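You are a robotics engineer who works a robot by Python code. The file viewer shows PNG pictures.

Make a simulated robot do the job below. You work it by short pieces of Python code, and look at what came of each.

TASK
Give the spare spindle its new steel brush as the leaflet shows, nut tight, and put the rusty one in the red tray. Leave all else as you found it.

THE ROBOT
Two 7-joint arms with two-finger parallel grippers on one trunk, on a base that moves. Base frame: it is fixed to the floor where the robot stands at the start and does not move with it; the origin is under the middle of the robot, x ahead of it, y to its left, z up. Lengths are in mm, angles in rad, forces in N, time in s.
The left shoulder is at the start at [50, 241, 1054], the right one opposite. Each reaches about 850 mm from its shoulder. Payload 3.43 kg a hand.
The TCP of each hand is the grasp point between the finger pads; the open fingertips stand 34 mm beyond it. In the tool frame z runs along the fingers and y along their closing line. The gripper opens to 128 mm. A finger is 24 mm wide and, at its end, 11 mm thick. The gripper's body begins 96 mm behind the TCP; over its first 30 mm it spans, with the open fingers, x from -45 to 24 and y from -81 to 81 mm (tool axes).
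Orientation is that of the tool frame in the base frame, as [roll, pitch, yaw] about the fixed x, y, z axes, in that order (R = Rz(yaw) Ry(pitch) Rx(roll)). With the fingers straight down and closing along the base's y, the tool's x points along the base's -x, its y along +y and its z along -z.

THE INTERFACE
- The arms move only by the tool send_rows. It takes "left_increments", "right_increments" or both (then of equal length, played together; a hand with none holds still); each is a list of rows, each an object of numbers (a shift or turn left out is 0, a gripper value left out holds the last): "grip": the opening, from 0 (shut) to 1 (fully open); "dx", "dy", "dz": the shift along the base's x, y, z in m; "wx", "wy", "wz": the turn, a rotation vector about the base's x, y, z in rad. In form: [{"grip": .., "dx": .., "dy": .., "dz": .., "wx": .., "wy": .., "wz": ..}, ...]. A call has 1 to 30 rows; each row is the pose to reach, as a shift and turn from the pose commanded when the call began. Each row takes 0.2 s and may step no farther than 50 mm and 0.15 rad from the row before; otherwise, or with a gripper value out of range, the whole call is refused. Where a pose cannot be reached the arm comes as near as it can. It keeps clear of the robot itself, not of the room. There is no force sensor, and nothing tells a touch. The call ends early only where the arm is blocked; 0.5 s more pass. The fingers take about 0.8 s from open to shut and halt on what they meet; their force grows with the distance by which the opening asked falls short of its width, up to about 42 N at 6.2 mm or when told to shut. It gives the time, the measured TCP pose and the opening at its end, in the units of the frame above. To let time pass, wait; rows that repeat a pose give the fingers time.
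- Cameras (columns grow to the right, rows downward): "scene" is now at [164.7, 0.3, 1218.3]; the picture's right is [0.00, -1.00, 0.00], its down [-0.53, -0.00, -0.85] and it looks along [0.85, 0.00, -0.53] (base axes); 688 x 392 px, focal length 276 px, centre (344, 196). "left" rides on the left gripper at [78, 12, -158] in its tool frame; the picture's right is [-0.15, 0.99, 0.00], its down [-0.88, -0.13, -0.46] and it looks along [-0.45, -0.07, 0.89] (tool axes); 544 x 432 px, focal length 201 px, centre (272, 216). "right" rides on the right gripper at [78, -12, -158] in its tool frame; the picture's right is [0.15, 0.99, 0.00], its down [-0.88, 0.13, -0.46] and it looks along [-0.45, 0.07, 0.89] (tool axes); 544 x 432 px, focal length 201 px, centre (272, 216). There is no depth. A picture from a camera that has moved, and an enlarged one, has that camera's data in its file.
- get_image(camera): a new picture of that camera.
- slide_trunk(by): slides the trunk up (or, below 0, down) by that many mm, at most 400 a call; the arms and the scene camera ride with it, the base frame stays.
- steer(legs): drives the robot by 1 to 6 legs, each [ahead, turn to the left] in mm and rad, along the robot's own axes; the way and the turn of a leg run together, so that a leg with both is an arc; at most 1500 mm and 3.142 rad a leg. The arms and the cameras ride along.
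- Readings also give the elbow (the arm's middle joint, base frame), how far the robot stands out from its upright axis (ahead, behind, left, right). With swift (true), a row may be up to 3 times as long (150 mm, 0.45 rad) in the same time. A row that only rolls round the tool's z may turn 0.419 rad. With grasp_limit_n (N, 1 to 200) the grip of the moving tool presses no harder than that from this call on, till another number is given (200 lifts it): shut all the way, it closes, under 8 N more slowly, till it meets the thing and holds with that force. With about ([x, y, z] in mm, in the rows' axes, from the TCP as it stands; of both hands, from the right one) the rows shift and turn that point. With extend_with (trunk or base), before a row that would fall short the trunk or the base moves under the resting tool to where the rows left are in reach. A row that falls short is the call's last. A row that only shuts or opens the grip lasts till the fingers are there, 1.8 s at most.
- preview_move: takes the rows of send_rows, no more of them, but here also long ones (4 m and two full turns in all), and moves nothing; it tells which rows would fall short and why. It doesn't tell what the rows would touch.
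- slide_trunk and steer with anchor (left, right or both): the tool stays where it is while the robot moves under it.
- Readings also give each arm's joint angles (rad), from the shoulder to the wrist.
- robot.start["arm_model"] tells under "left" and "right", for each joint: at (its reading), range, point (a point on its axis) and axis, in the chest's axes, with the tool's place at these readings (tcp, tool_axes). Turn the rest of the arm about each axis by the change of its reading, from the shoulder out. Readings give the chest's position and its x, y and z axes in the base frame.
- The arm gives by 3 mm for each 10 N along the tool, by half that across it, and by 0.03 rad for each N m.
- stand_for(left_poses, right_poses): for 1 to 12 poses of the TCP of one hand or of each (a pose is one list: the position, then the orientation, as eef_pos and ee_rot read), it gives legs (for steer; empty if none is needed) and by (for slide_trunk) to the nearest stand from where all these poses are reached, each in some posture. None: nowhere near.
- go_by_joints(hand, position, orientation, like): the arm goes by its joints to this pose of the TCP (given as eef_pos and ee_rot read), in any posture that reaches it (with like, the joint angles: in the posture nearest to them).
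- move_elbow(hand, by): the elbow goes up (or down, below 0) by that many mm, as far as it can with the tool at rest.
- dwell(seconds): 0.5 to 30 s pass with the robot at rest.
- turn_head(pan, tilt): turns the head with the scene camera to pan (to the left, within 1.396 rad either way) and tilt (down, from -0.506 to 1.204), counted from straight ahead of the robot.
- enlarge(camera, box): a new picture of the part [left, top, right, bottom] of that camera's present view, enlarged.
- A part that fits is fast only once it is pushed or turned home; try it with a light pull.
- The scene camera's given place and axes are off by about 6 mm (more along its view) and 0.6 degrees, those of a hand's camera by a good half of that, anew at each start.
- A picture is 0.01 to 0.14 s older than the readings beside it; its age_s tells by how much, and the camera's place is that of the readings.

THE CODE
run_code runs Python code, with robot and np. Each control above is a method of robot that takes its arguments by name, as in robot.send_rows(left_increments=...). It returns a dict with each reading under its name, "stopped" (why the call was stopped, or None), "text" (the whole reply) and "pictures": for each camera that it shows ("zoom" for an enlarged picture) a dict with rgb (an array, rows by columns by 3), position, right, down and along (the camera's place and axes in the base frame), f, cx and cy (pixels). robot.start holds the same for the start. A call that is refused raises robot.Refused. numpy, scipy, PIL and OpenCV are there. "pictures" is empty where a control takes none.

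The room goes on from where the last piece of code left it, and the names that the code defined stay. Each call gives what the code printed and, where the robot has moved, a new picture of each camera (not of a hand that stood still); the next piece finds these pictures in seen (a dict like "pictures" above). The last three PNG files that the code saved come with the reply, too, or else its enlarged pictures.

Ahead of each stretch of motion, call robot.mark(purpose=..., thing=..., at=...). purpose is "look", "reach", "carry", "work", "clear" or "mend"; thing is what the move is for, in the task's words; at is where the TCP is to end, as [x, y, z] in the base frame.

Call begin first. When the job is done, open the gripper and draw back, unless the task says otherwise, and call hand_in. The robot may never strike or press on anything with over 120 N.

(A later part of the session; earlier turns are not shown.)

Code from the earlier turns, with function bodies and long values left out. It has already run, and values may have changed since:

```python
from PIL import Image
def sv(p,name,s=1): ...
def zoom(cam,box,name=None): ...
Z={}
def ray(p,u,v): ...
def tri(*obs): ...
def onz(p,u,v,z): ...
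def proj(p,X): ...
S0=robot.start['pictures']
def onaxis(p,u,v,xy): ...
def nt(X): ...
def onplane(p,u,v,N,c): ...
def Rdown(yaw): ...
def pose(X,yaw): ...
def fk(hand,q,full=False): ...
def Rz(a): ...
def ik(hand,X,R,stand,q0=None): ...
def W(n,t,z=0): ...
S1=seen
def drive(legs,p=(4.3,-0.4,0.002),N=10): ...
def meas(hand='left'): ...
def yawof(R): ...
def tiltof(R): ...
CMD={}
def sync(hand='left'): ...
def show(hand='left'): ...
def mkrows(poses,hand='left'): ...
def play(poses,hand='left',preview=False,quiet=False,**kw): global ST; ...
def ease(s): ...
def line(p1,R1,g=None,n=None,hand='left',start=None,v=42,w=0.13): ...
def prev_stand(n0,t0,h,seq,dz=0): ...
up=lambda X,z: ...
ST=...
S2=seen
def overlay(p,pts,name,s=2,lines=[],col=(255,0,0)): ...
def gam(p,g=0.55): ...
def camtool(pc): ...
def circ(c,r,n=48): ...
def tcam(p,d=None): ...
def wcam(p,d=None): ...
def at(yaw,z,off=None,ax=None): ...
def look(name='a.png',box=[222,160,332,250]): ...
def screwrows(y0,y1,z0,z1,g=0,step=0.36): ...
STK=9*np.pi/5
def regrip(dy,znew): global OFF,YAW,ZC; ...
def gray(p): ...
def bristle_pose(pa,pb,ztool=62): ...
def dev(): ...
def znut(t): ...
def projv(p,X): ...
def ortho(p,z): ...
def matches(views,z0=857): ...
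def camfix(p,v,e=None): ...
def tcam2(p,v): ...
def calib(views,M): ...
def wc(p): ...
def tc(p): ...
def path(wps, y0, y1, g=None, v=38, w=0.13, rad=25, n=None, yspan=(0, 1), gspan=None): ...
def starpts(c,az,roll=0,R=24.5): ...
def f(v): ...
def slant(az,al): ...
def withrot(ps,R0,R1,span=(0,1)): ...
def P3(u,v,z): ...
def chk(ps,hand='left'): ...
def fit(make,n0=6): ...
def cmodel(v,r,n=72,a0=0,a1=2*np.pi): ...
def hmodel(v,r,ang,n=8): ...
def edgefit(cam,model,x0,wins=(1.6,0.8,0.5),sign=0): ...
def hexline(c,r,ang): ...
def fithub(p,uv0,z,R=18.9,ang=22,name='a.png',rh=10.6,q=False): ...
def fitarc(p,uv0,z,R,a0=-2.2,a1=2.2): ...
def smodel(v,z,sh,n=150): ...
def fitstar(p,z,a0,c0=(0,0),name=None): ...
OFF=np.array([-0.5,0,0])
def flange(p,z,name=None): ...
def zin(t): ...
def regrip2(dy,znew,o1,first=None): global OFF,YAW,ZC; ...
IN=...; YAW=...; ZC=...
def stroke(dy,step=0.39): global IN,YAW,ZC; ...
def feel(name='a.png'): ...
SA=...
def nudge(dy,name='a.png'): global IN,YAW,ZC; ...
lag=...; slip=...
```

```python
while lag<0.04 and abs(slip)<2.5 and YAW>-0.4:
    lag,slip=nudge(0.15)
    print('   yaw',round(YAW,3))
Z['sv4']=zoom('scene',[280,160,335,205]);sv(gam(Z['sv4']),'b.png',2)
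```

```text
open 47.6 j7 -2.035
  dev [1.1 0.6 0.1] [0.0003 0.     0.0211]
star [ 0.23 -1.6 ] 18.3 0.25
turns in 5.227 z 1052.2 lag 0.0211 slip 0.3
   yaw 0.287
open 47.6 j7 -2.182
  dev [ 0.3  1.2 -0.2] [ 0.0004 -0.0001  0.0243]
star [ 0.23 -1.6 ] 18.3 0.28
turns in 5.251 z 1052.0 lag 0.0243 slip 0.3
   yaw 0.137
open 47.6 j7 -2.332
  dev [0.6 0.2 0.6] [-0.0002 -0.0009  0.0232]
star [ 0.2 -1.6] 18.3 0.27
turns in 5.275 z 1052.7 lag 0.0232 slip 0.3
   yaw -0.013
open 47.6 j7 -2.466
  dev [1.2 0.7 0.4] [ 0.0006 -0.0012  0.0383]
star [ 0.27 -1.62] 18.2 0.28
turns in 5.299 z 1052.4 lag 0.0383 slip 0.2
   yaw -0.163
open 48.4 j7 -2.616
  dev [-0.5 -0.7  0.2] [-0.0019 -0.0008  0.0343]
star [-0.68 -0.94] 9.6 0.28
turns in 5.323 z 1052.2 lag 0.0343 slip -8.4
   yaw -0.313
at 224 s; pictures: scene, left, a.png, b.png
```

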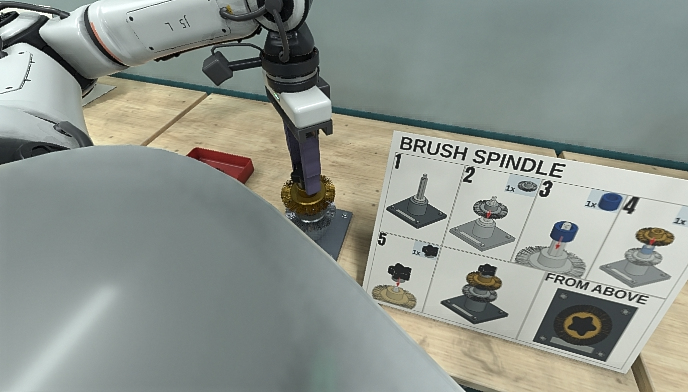

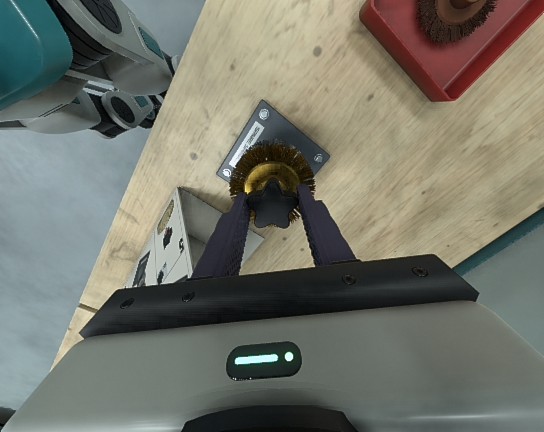

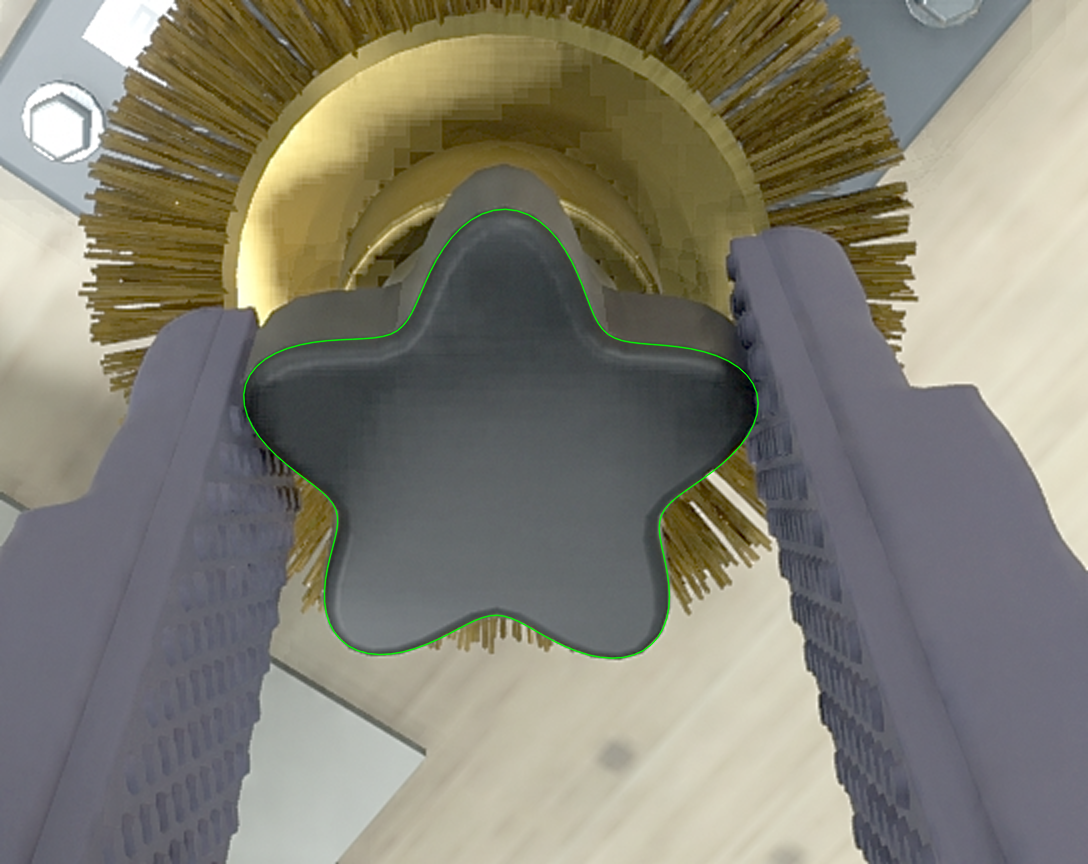

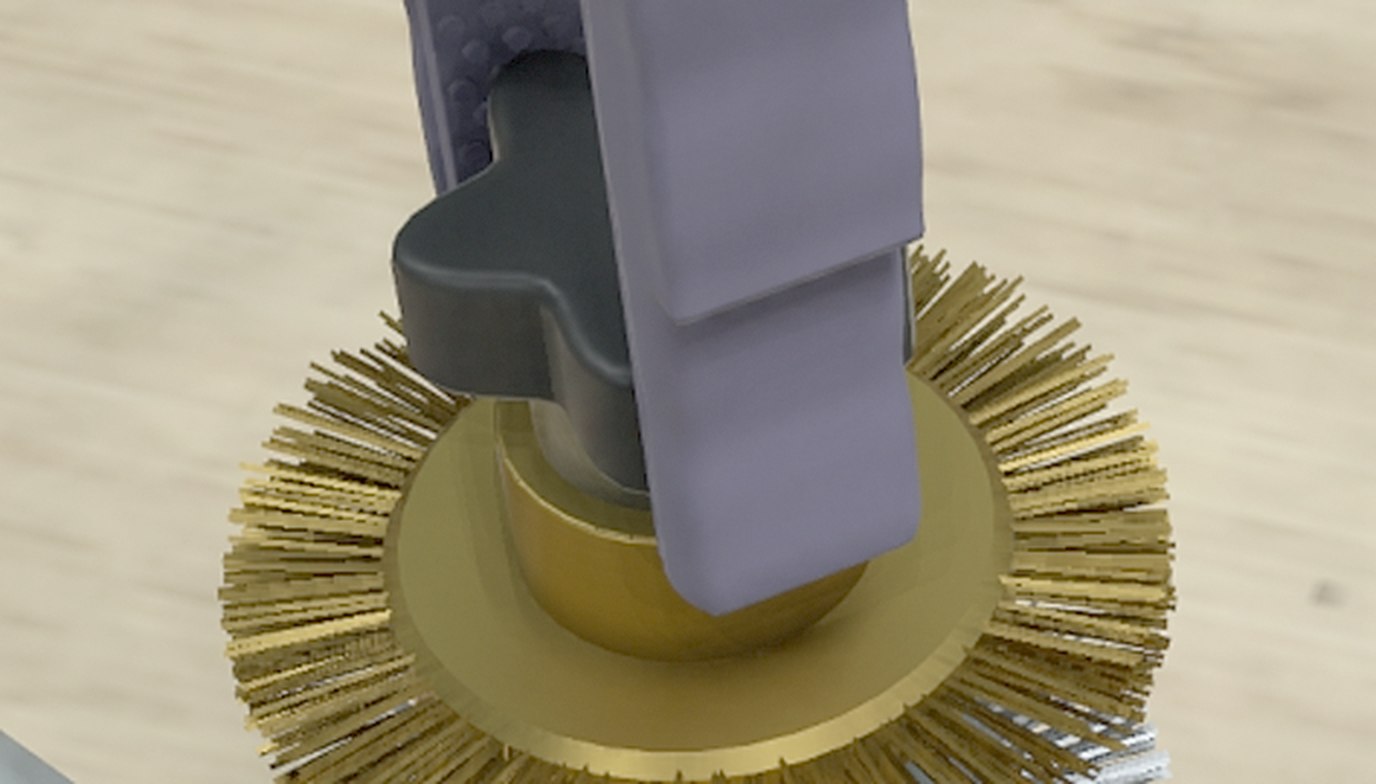

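```python
p0,R0=CMD['left'];pe=np.array([590,125,1165.])
ps=fit(lambda n:path([p0,up(p0,1115),pe],YAW,0.1,g=128,rad=[30],n=n,yspan=(0.35,1)),6)
ps[0]=(ps[0][0],ps[0][1],80);ps[1]=(ps[1][0],ps[1][1],100)
play(ps,preview=True)
robot.mark(purpose='clear',thing='nut',at=list(pe))
play([(p0,R0,68)]+ps)
Z['fin']=zoom('scene',[255,150,360,260],'a.png')
Z['finL']=zoom('left',[170,0,544,300],'b.png')
Z['finR']=zoom('right',[440,125,544,215],'c.png')
```

```text
left hand would fall short: row 5, 6, 7 (row 5: joint 6 at its end (1 is at the shoulder); short by 9.0 mm and 0.052 rad; another posture of the arm reaches the last pose; with extend_with the robot looks for a place from which the rows are in reach)
time_s: 226.3
left_eef_pos: [605.3, 103.6, 1139.7]
left_ee_rot: [-3.139, 0.0, 3.066]
left_opening: 127.7
left_joint angles: [1.288, 1.545, -0.738, 2.185, -1.234, 2.014, -2.443]
left_elbow: [402.3, 275.1, 1238.6]
left hand out of reach, approached as far as the arm can: row 6 (row 6: joint 6 at its end (1 is at the shoulder); short by 9.0 mm and 0.052 rad)
right_eef_pos: [613.9, -460.3, 1220.7]
right_ee_rot: [3.14, 0.0, 3.083]
right_opening: 128.1
right_joint angles: [1.955, 0.747, -1.222, 1.991, -1.023, 1.977, -1.731]
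right_elbow: [536.8, -719.3, 1328.2]
left joints allow a turn about the tool's z of: [0.524, -5.411]
trunk travel left (down, up): [-401.0, 0.0]
robot x, y, heading: [295.8, -270.4, -0.057]
stands out: [375.0, 280.0, 613.0, 505.0]
chest position: [293.1, -266.9, 1232.1]
chest axes: [[0.9983, -0.0588, 0.0002], [0.0588, 0.9983, 0.0001], [-0.0003, -0.0001, 1.0]]
head pan, tilt: [0.848, 0.85]
t=226.3 p=[ 605.3  103.6 1139.7] yaw=-0.076 tilt=[-0.0026  0.0002] open=127.7 q=[1.288, 1.545, -0.738, 2.185, -1.234, 2.014, -2.443] | meas-cmd=[ 15.3 -21.4 -25.3] rot=[-0.003 -0.    -0.176]
at 226 s; pictures: scene, left, a.png, b.png, c.png
```

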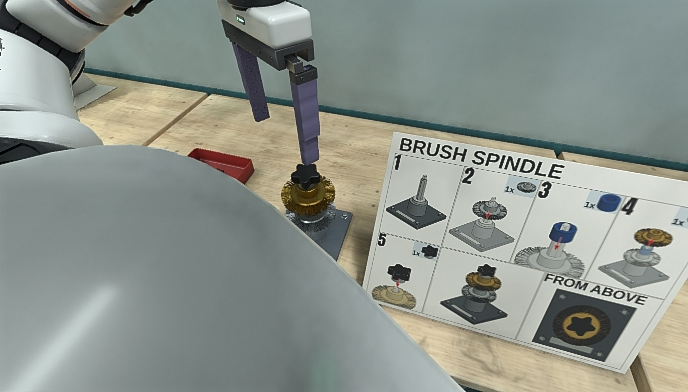

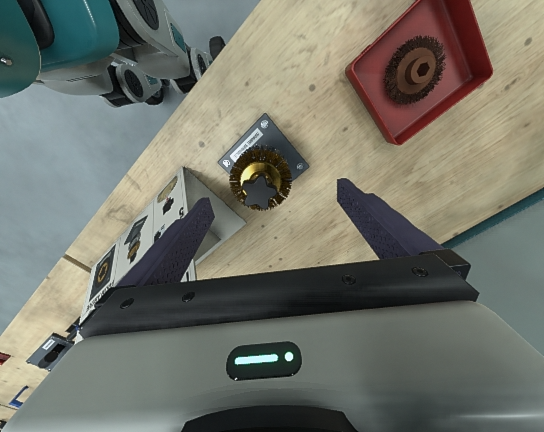

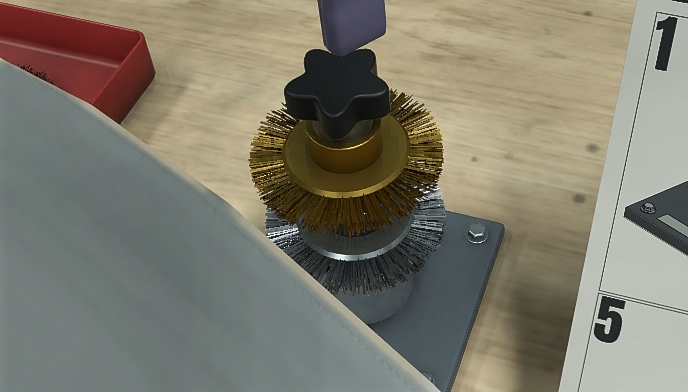

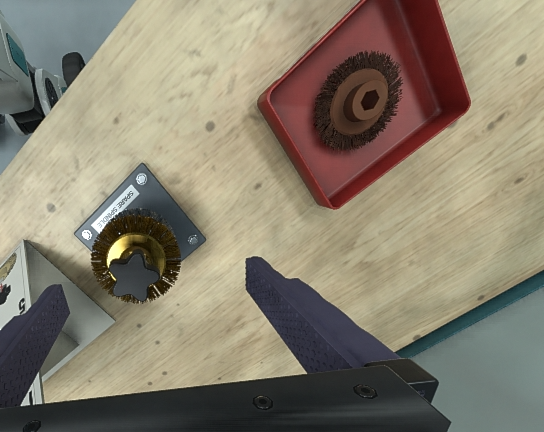

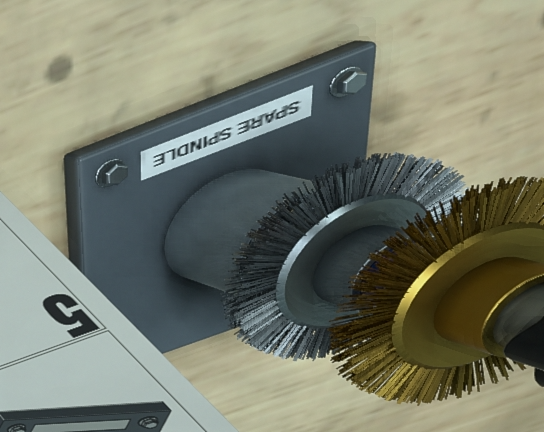

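```python
sync();CMD['left'][1]=Rdown(-0.076)
ps=line([575,230,1135],Rdown(0.25),g=128)
r=robot.preview_move(left_increments=mkrows(ps));print(r['text'])
if 'every row' in r['text']:
    robot.mark(purpose='clear',thing='nut',at=[575,230,1135]);play(ps)
pf=robot.get_image(camera='left')['pictures']['left']
Image.fromarray(np.hstack([ortho(wc(p),898)[0][::-1,::-1][150:,:][::1,::1] for p in (S2['left'],pf)])).resize((1300,470)).save('a.png')
print('leaflet top-left',tri((S0['scene'],355.5,84),(S1['scene'],352.5,162))[0],'->',proj(robot.get_image(camera='scene')['pictures']['scene'],[710.2,-18.1,1125.7]),'before',proj(S2['scene'],[710.2,-18.1,1125.7]))
Z['fin']=zoom('scene',[255,150,360,260],'b.png')
```

```text
every row is in reach
t=228.5 p=[ 576.5  228.6 1134.8] yaw=0.248 tilt=[-0.0011  0.0018] open=127.7 q=[1.096, 1.96, -0.773, 1.988, -1.258, 1.815, -2.7] | meas-cmd=[ 1.5 -1.4 -0.2] rot=[-0.001  0.002 -0.002]
leaflet top-left [ 710.2  -18.1 1125.7] -> [389.06402597 131.39301279] before [390.50979707 121.32582213]
at 229 s; pictures: scene, right, left, a.png, b.png
```

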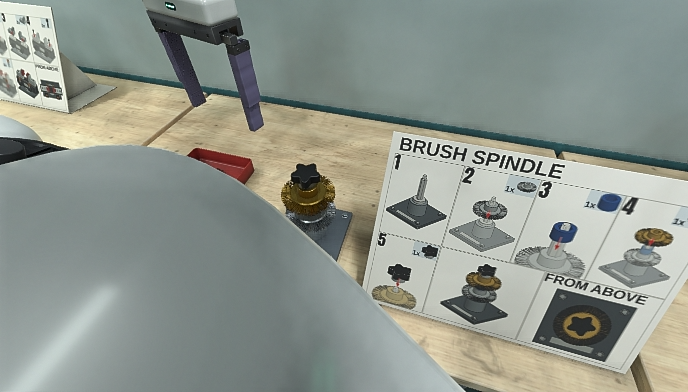

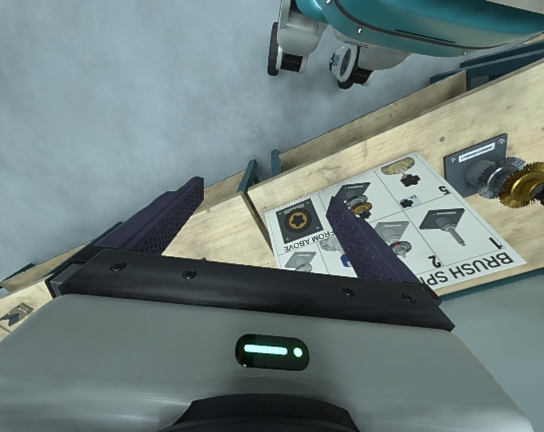

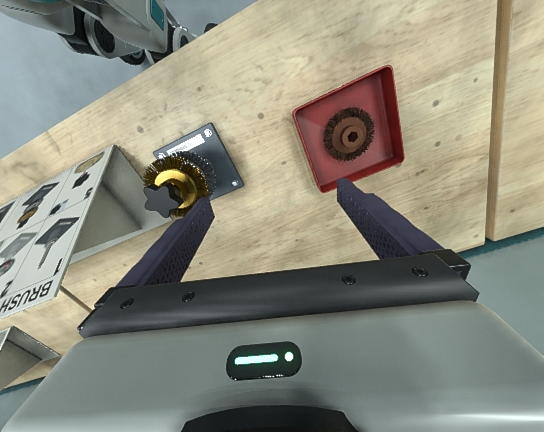

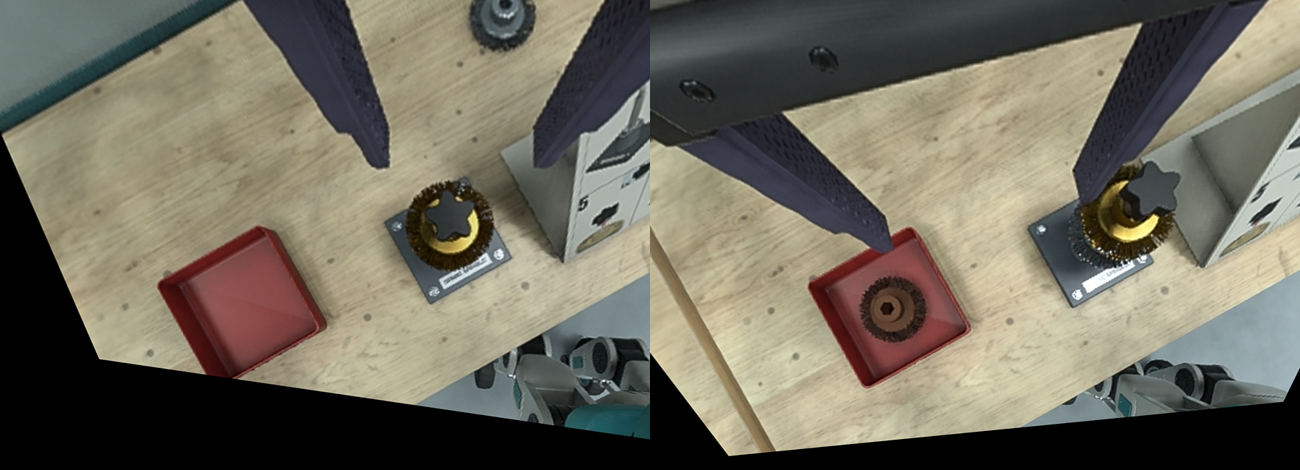

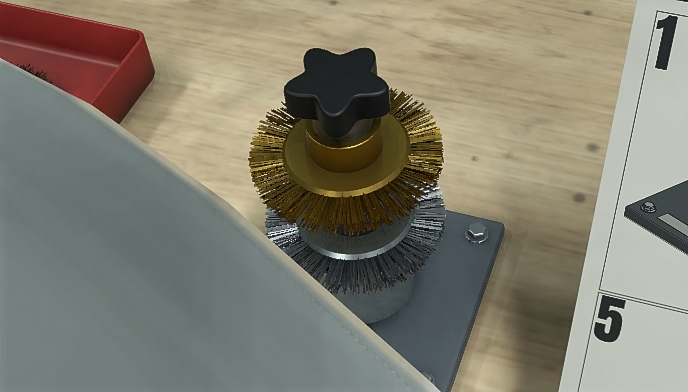

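Request:
hand_in()

```text
Handed in.
```

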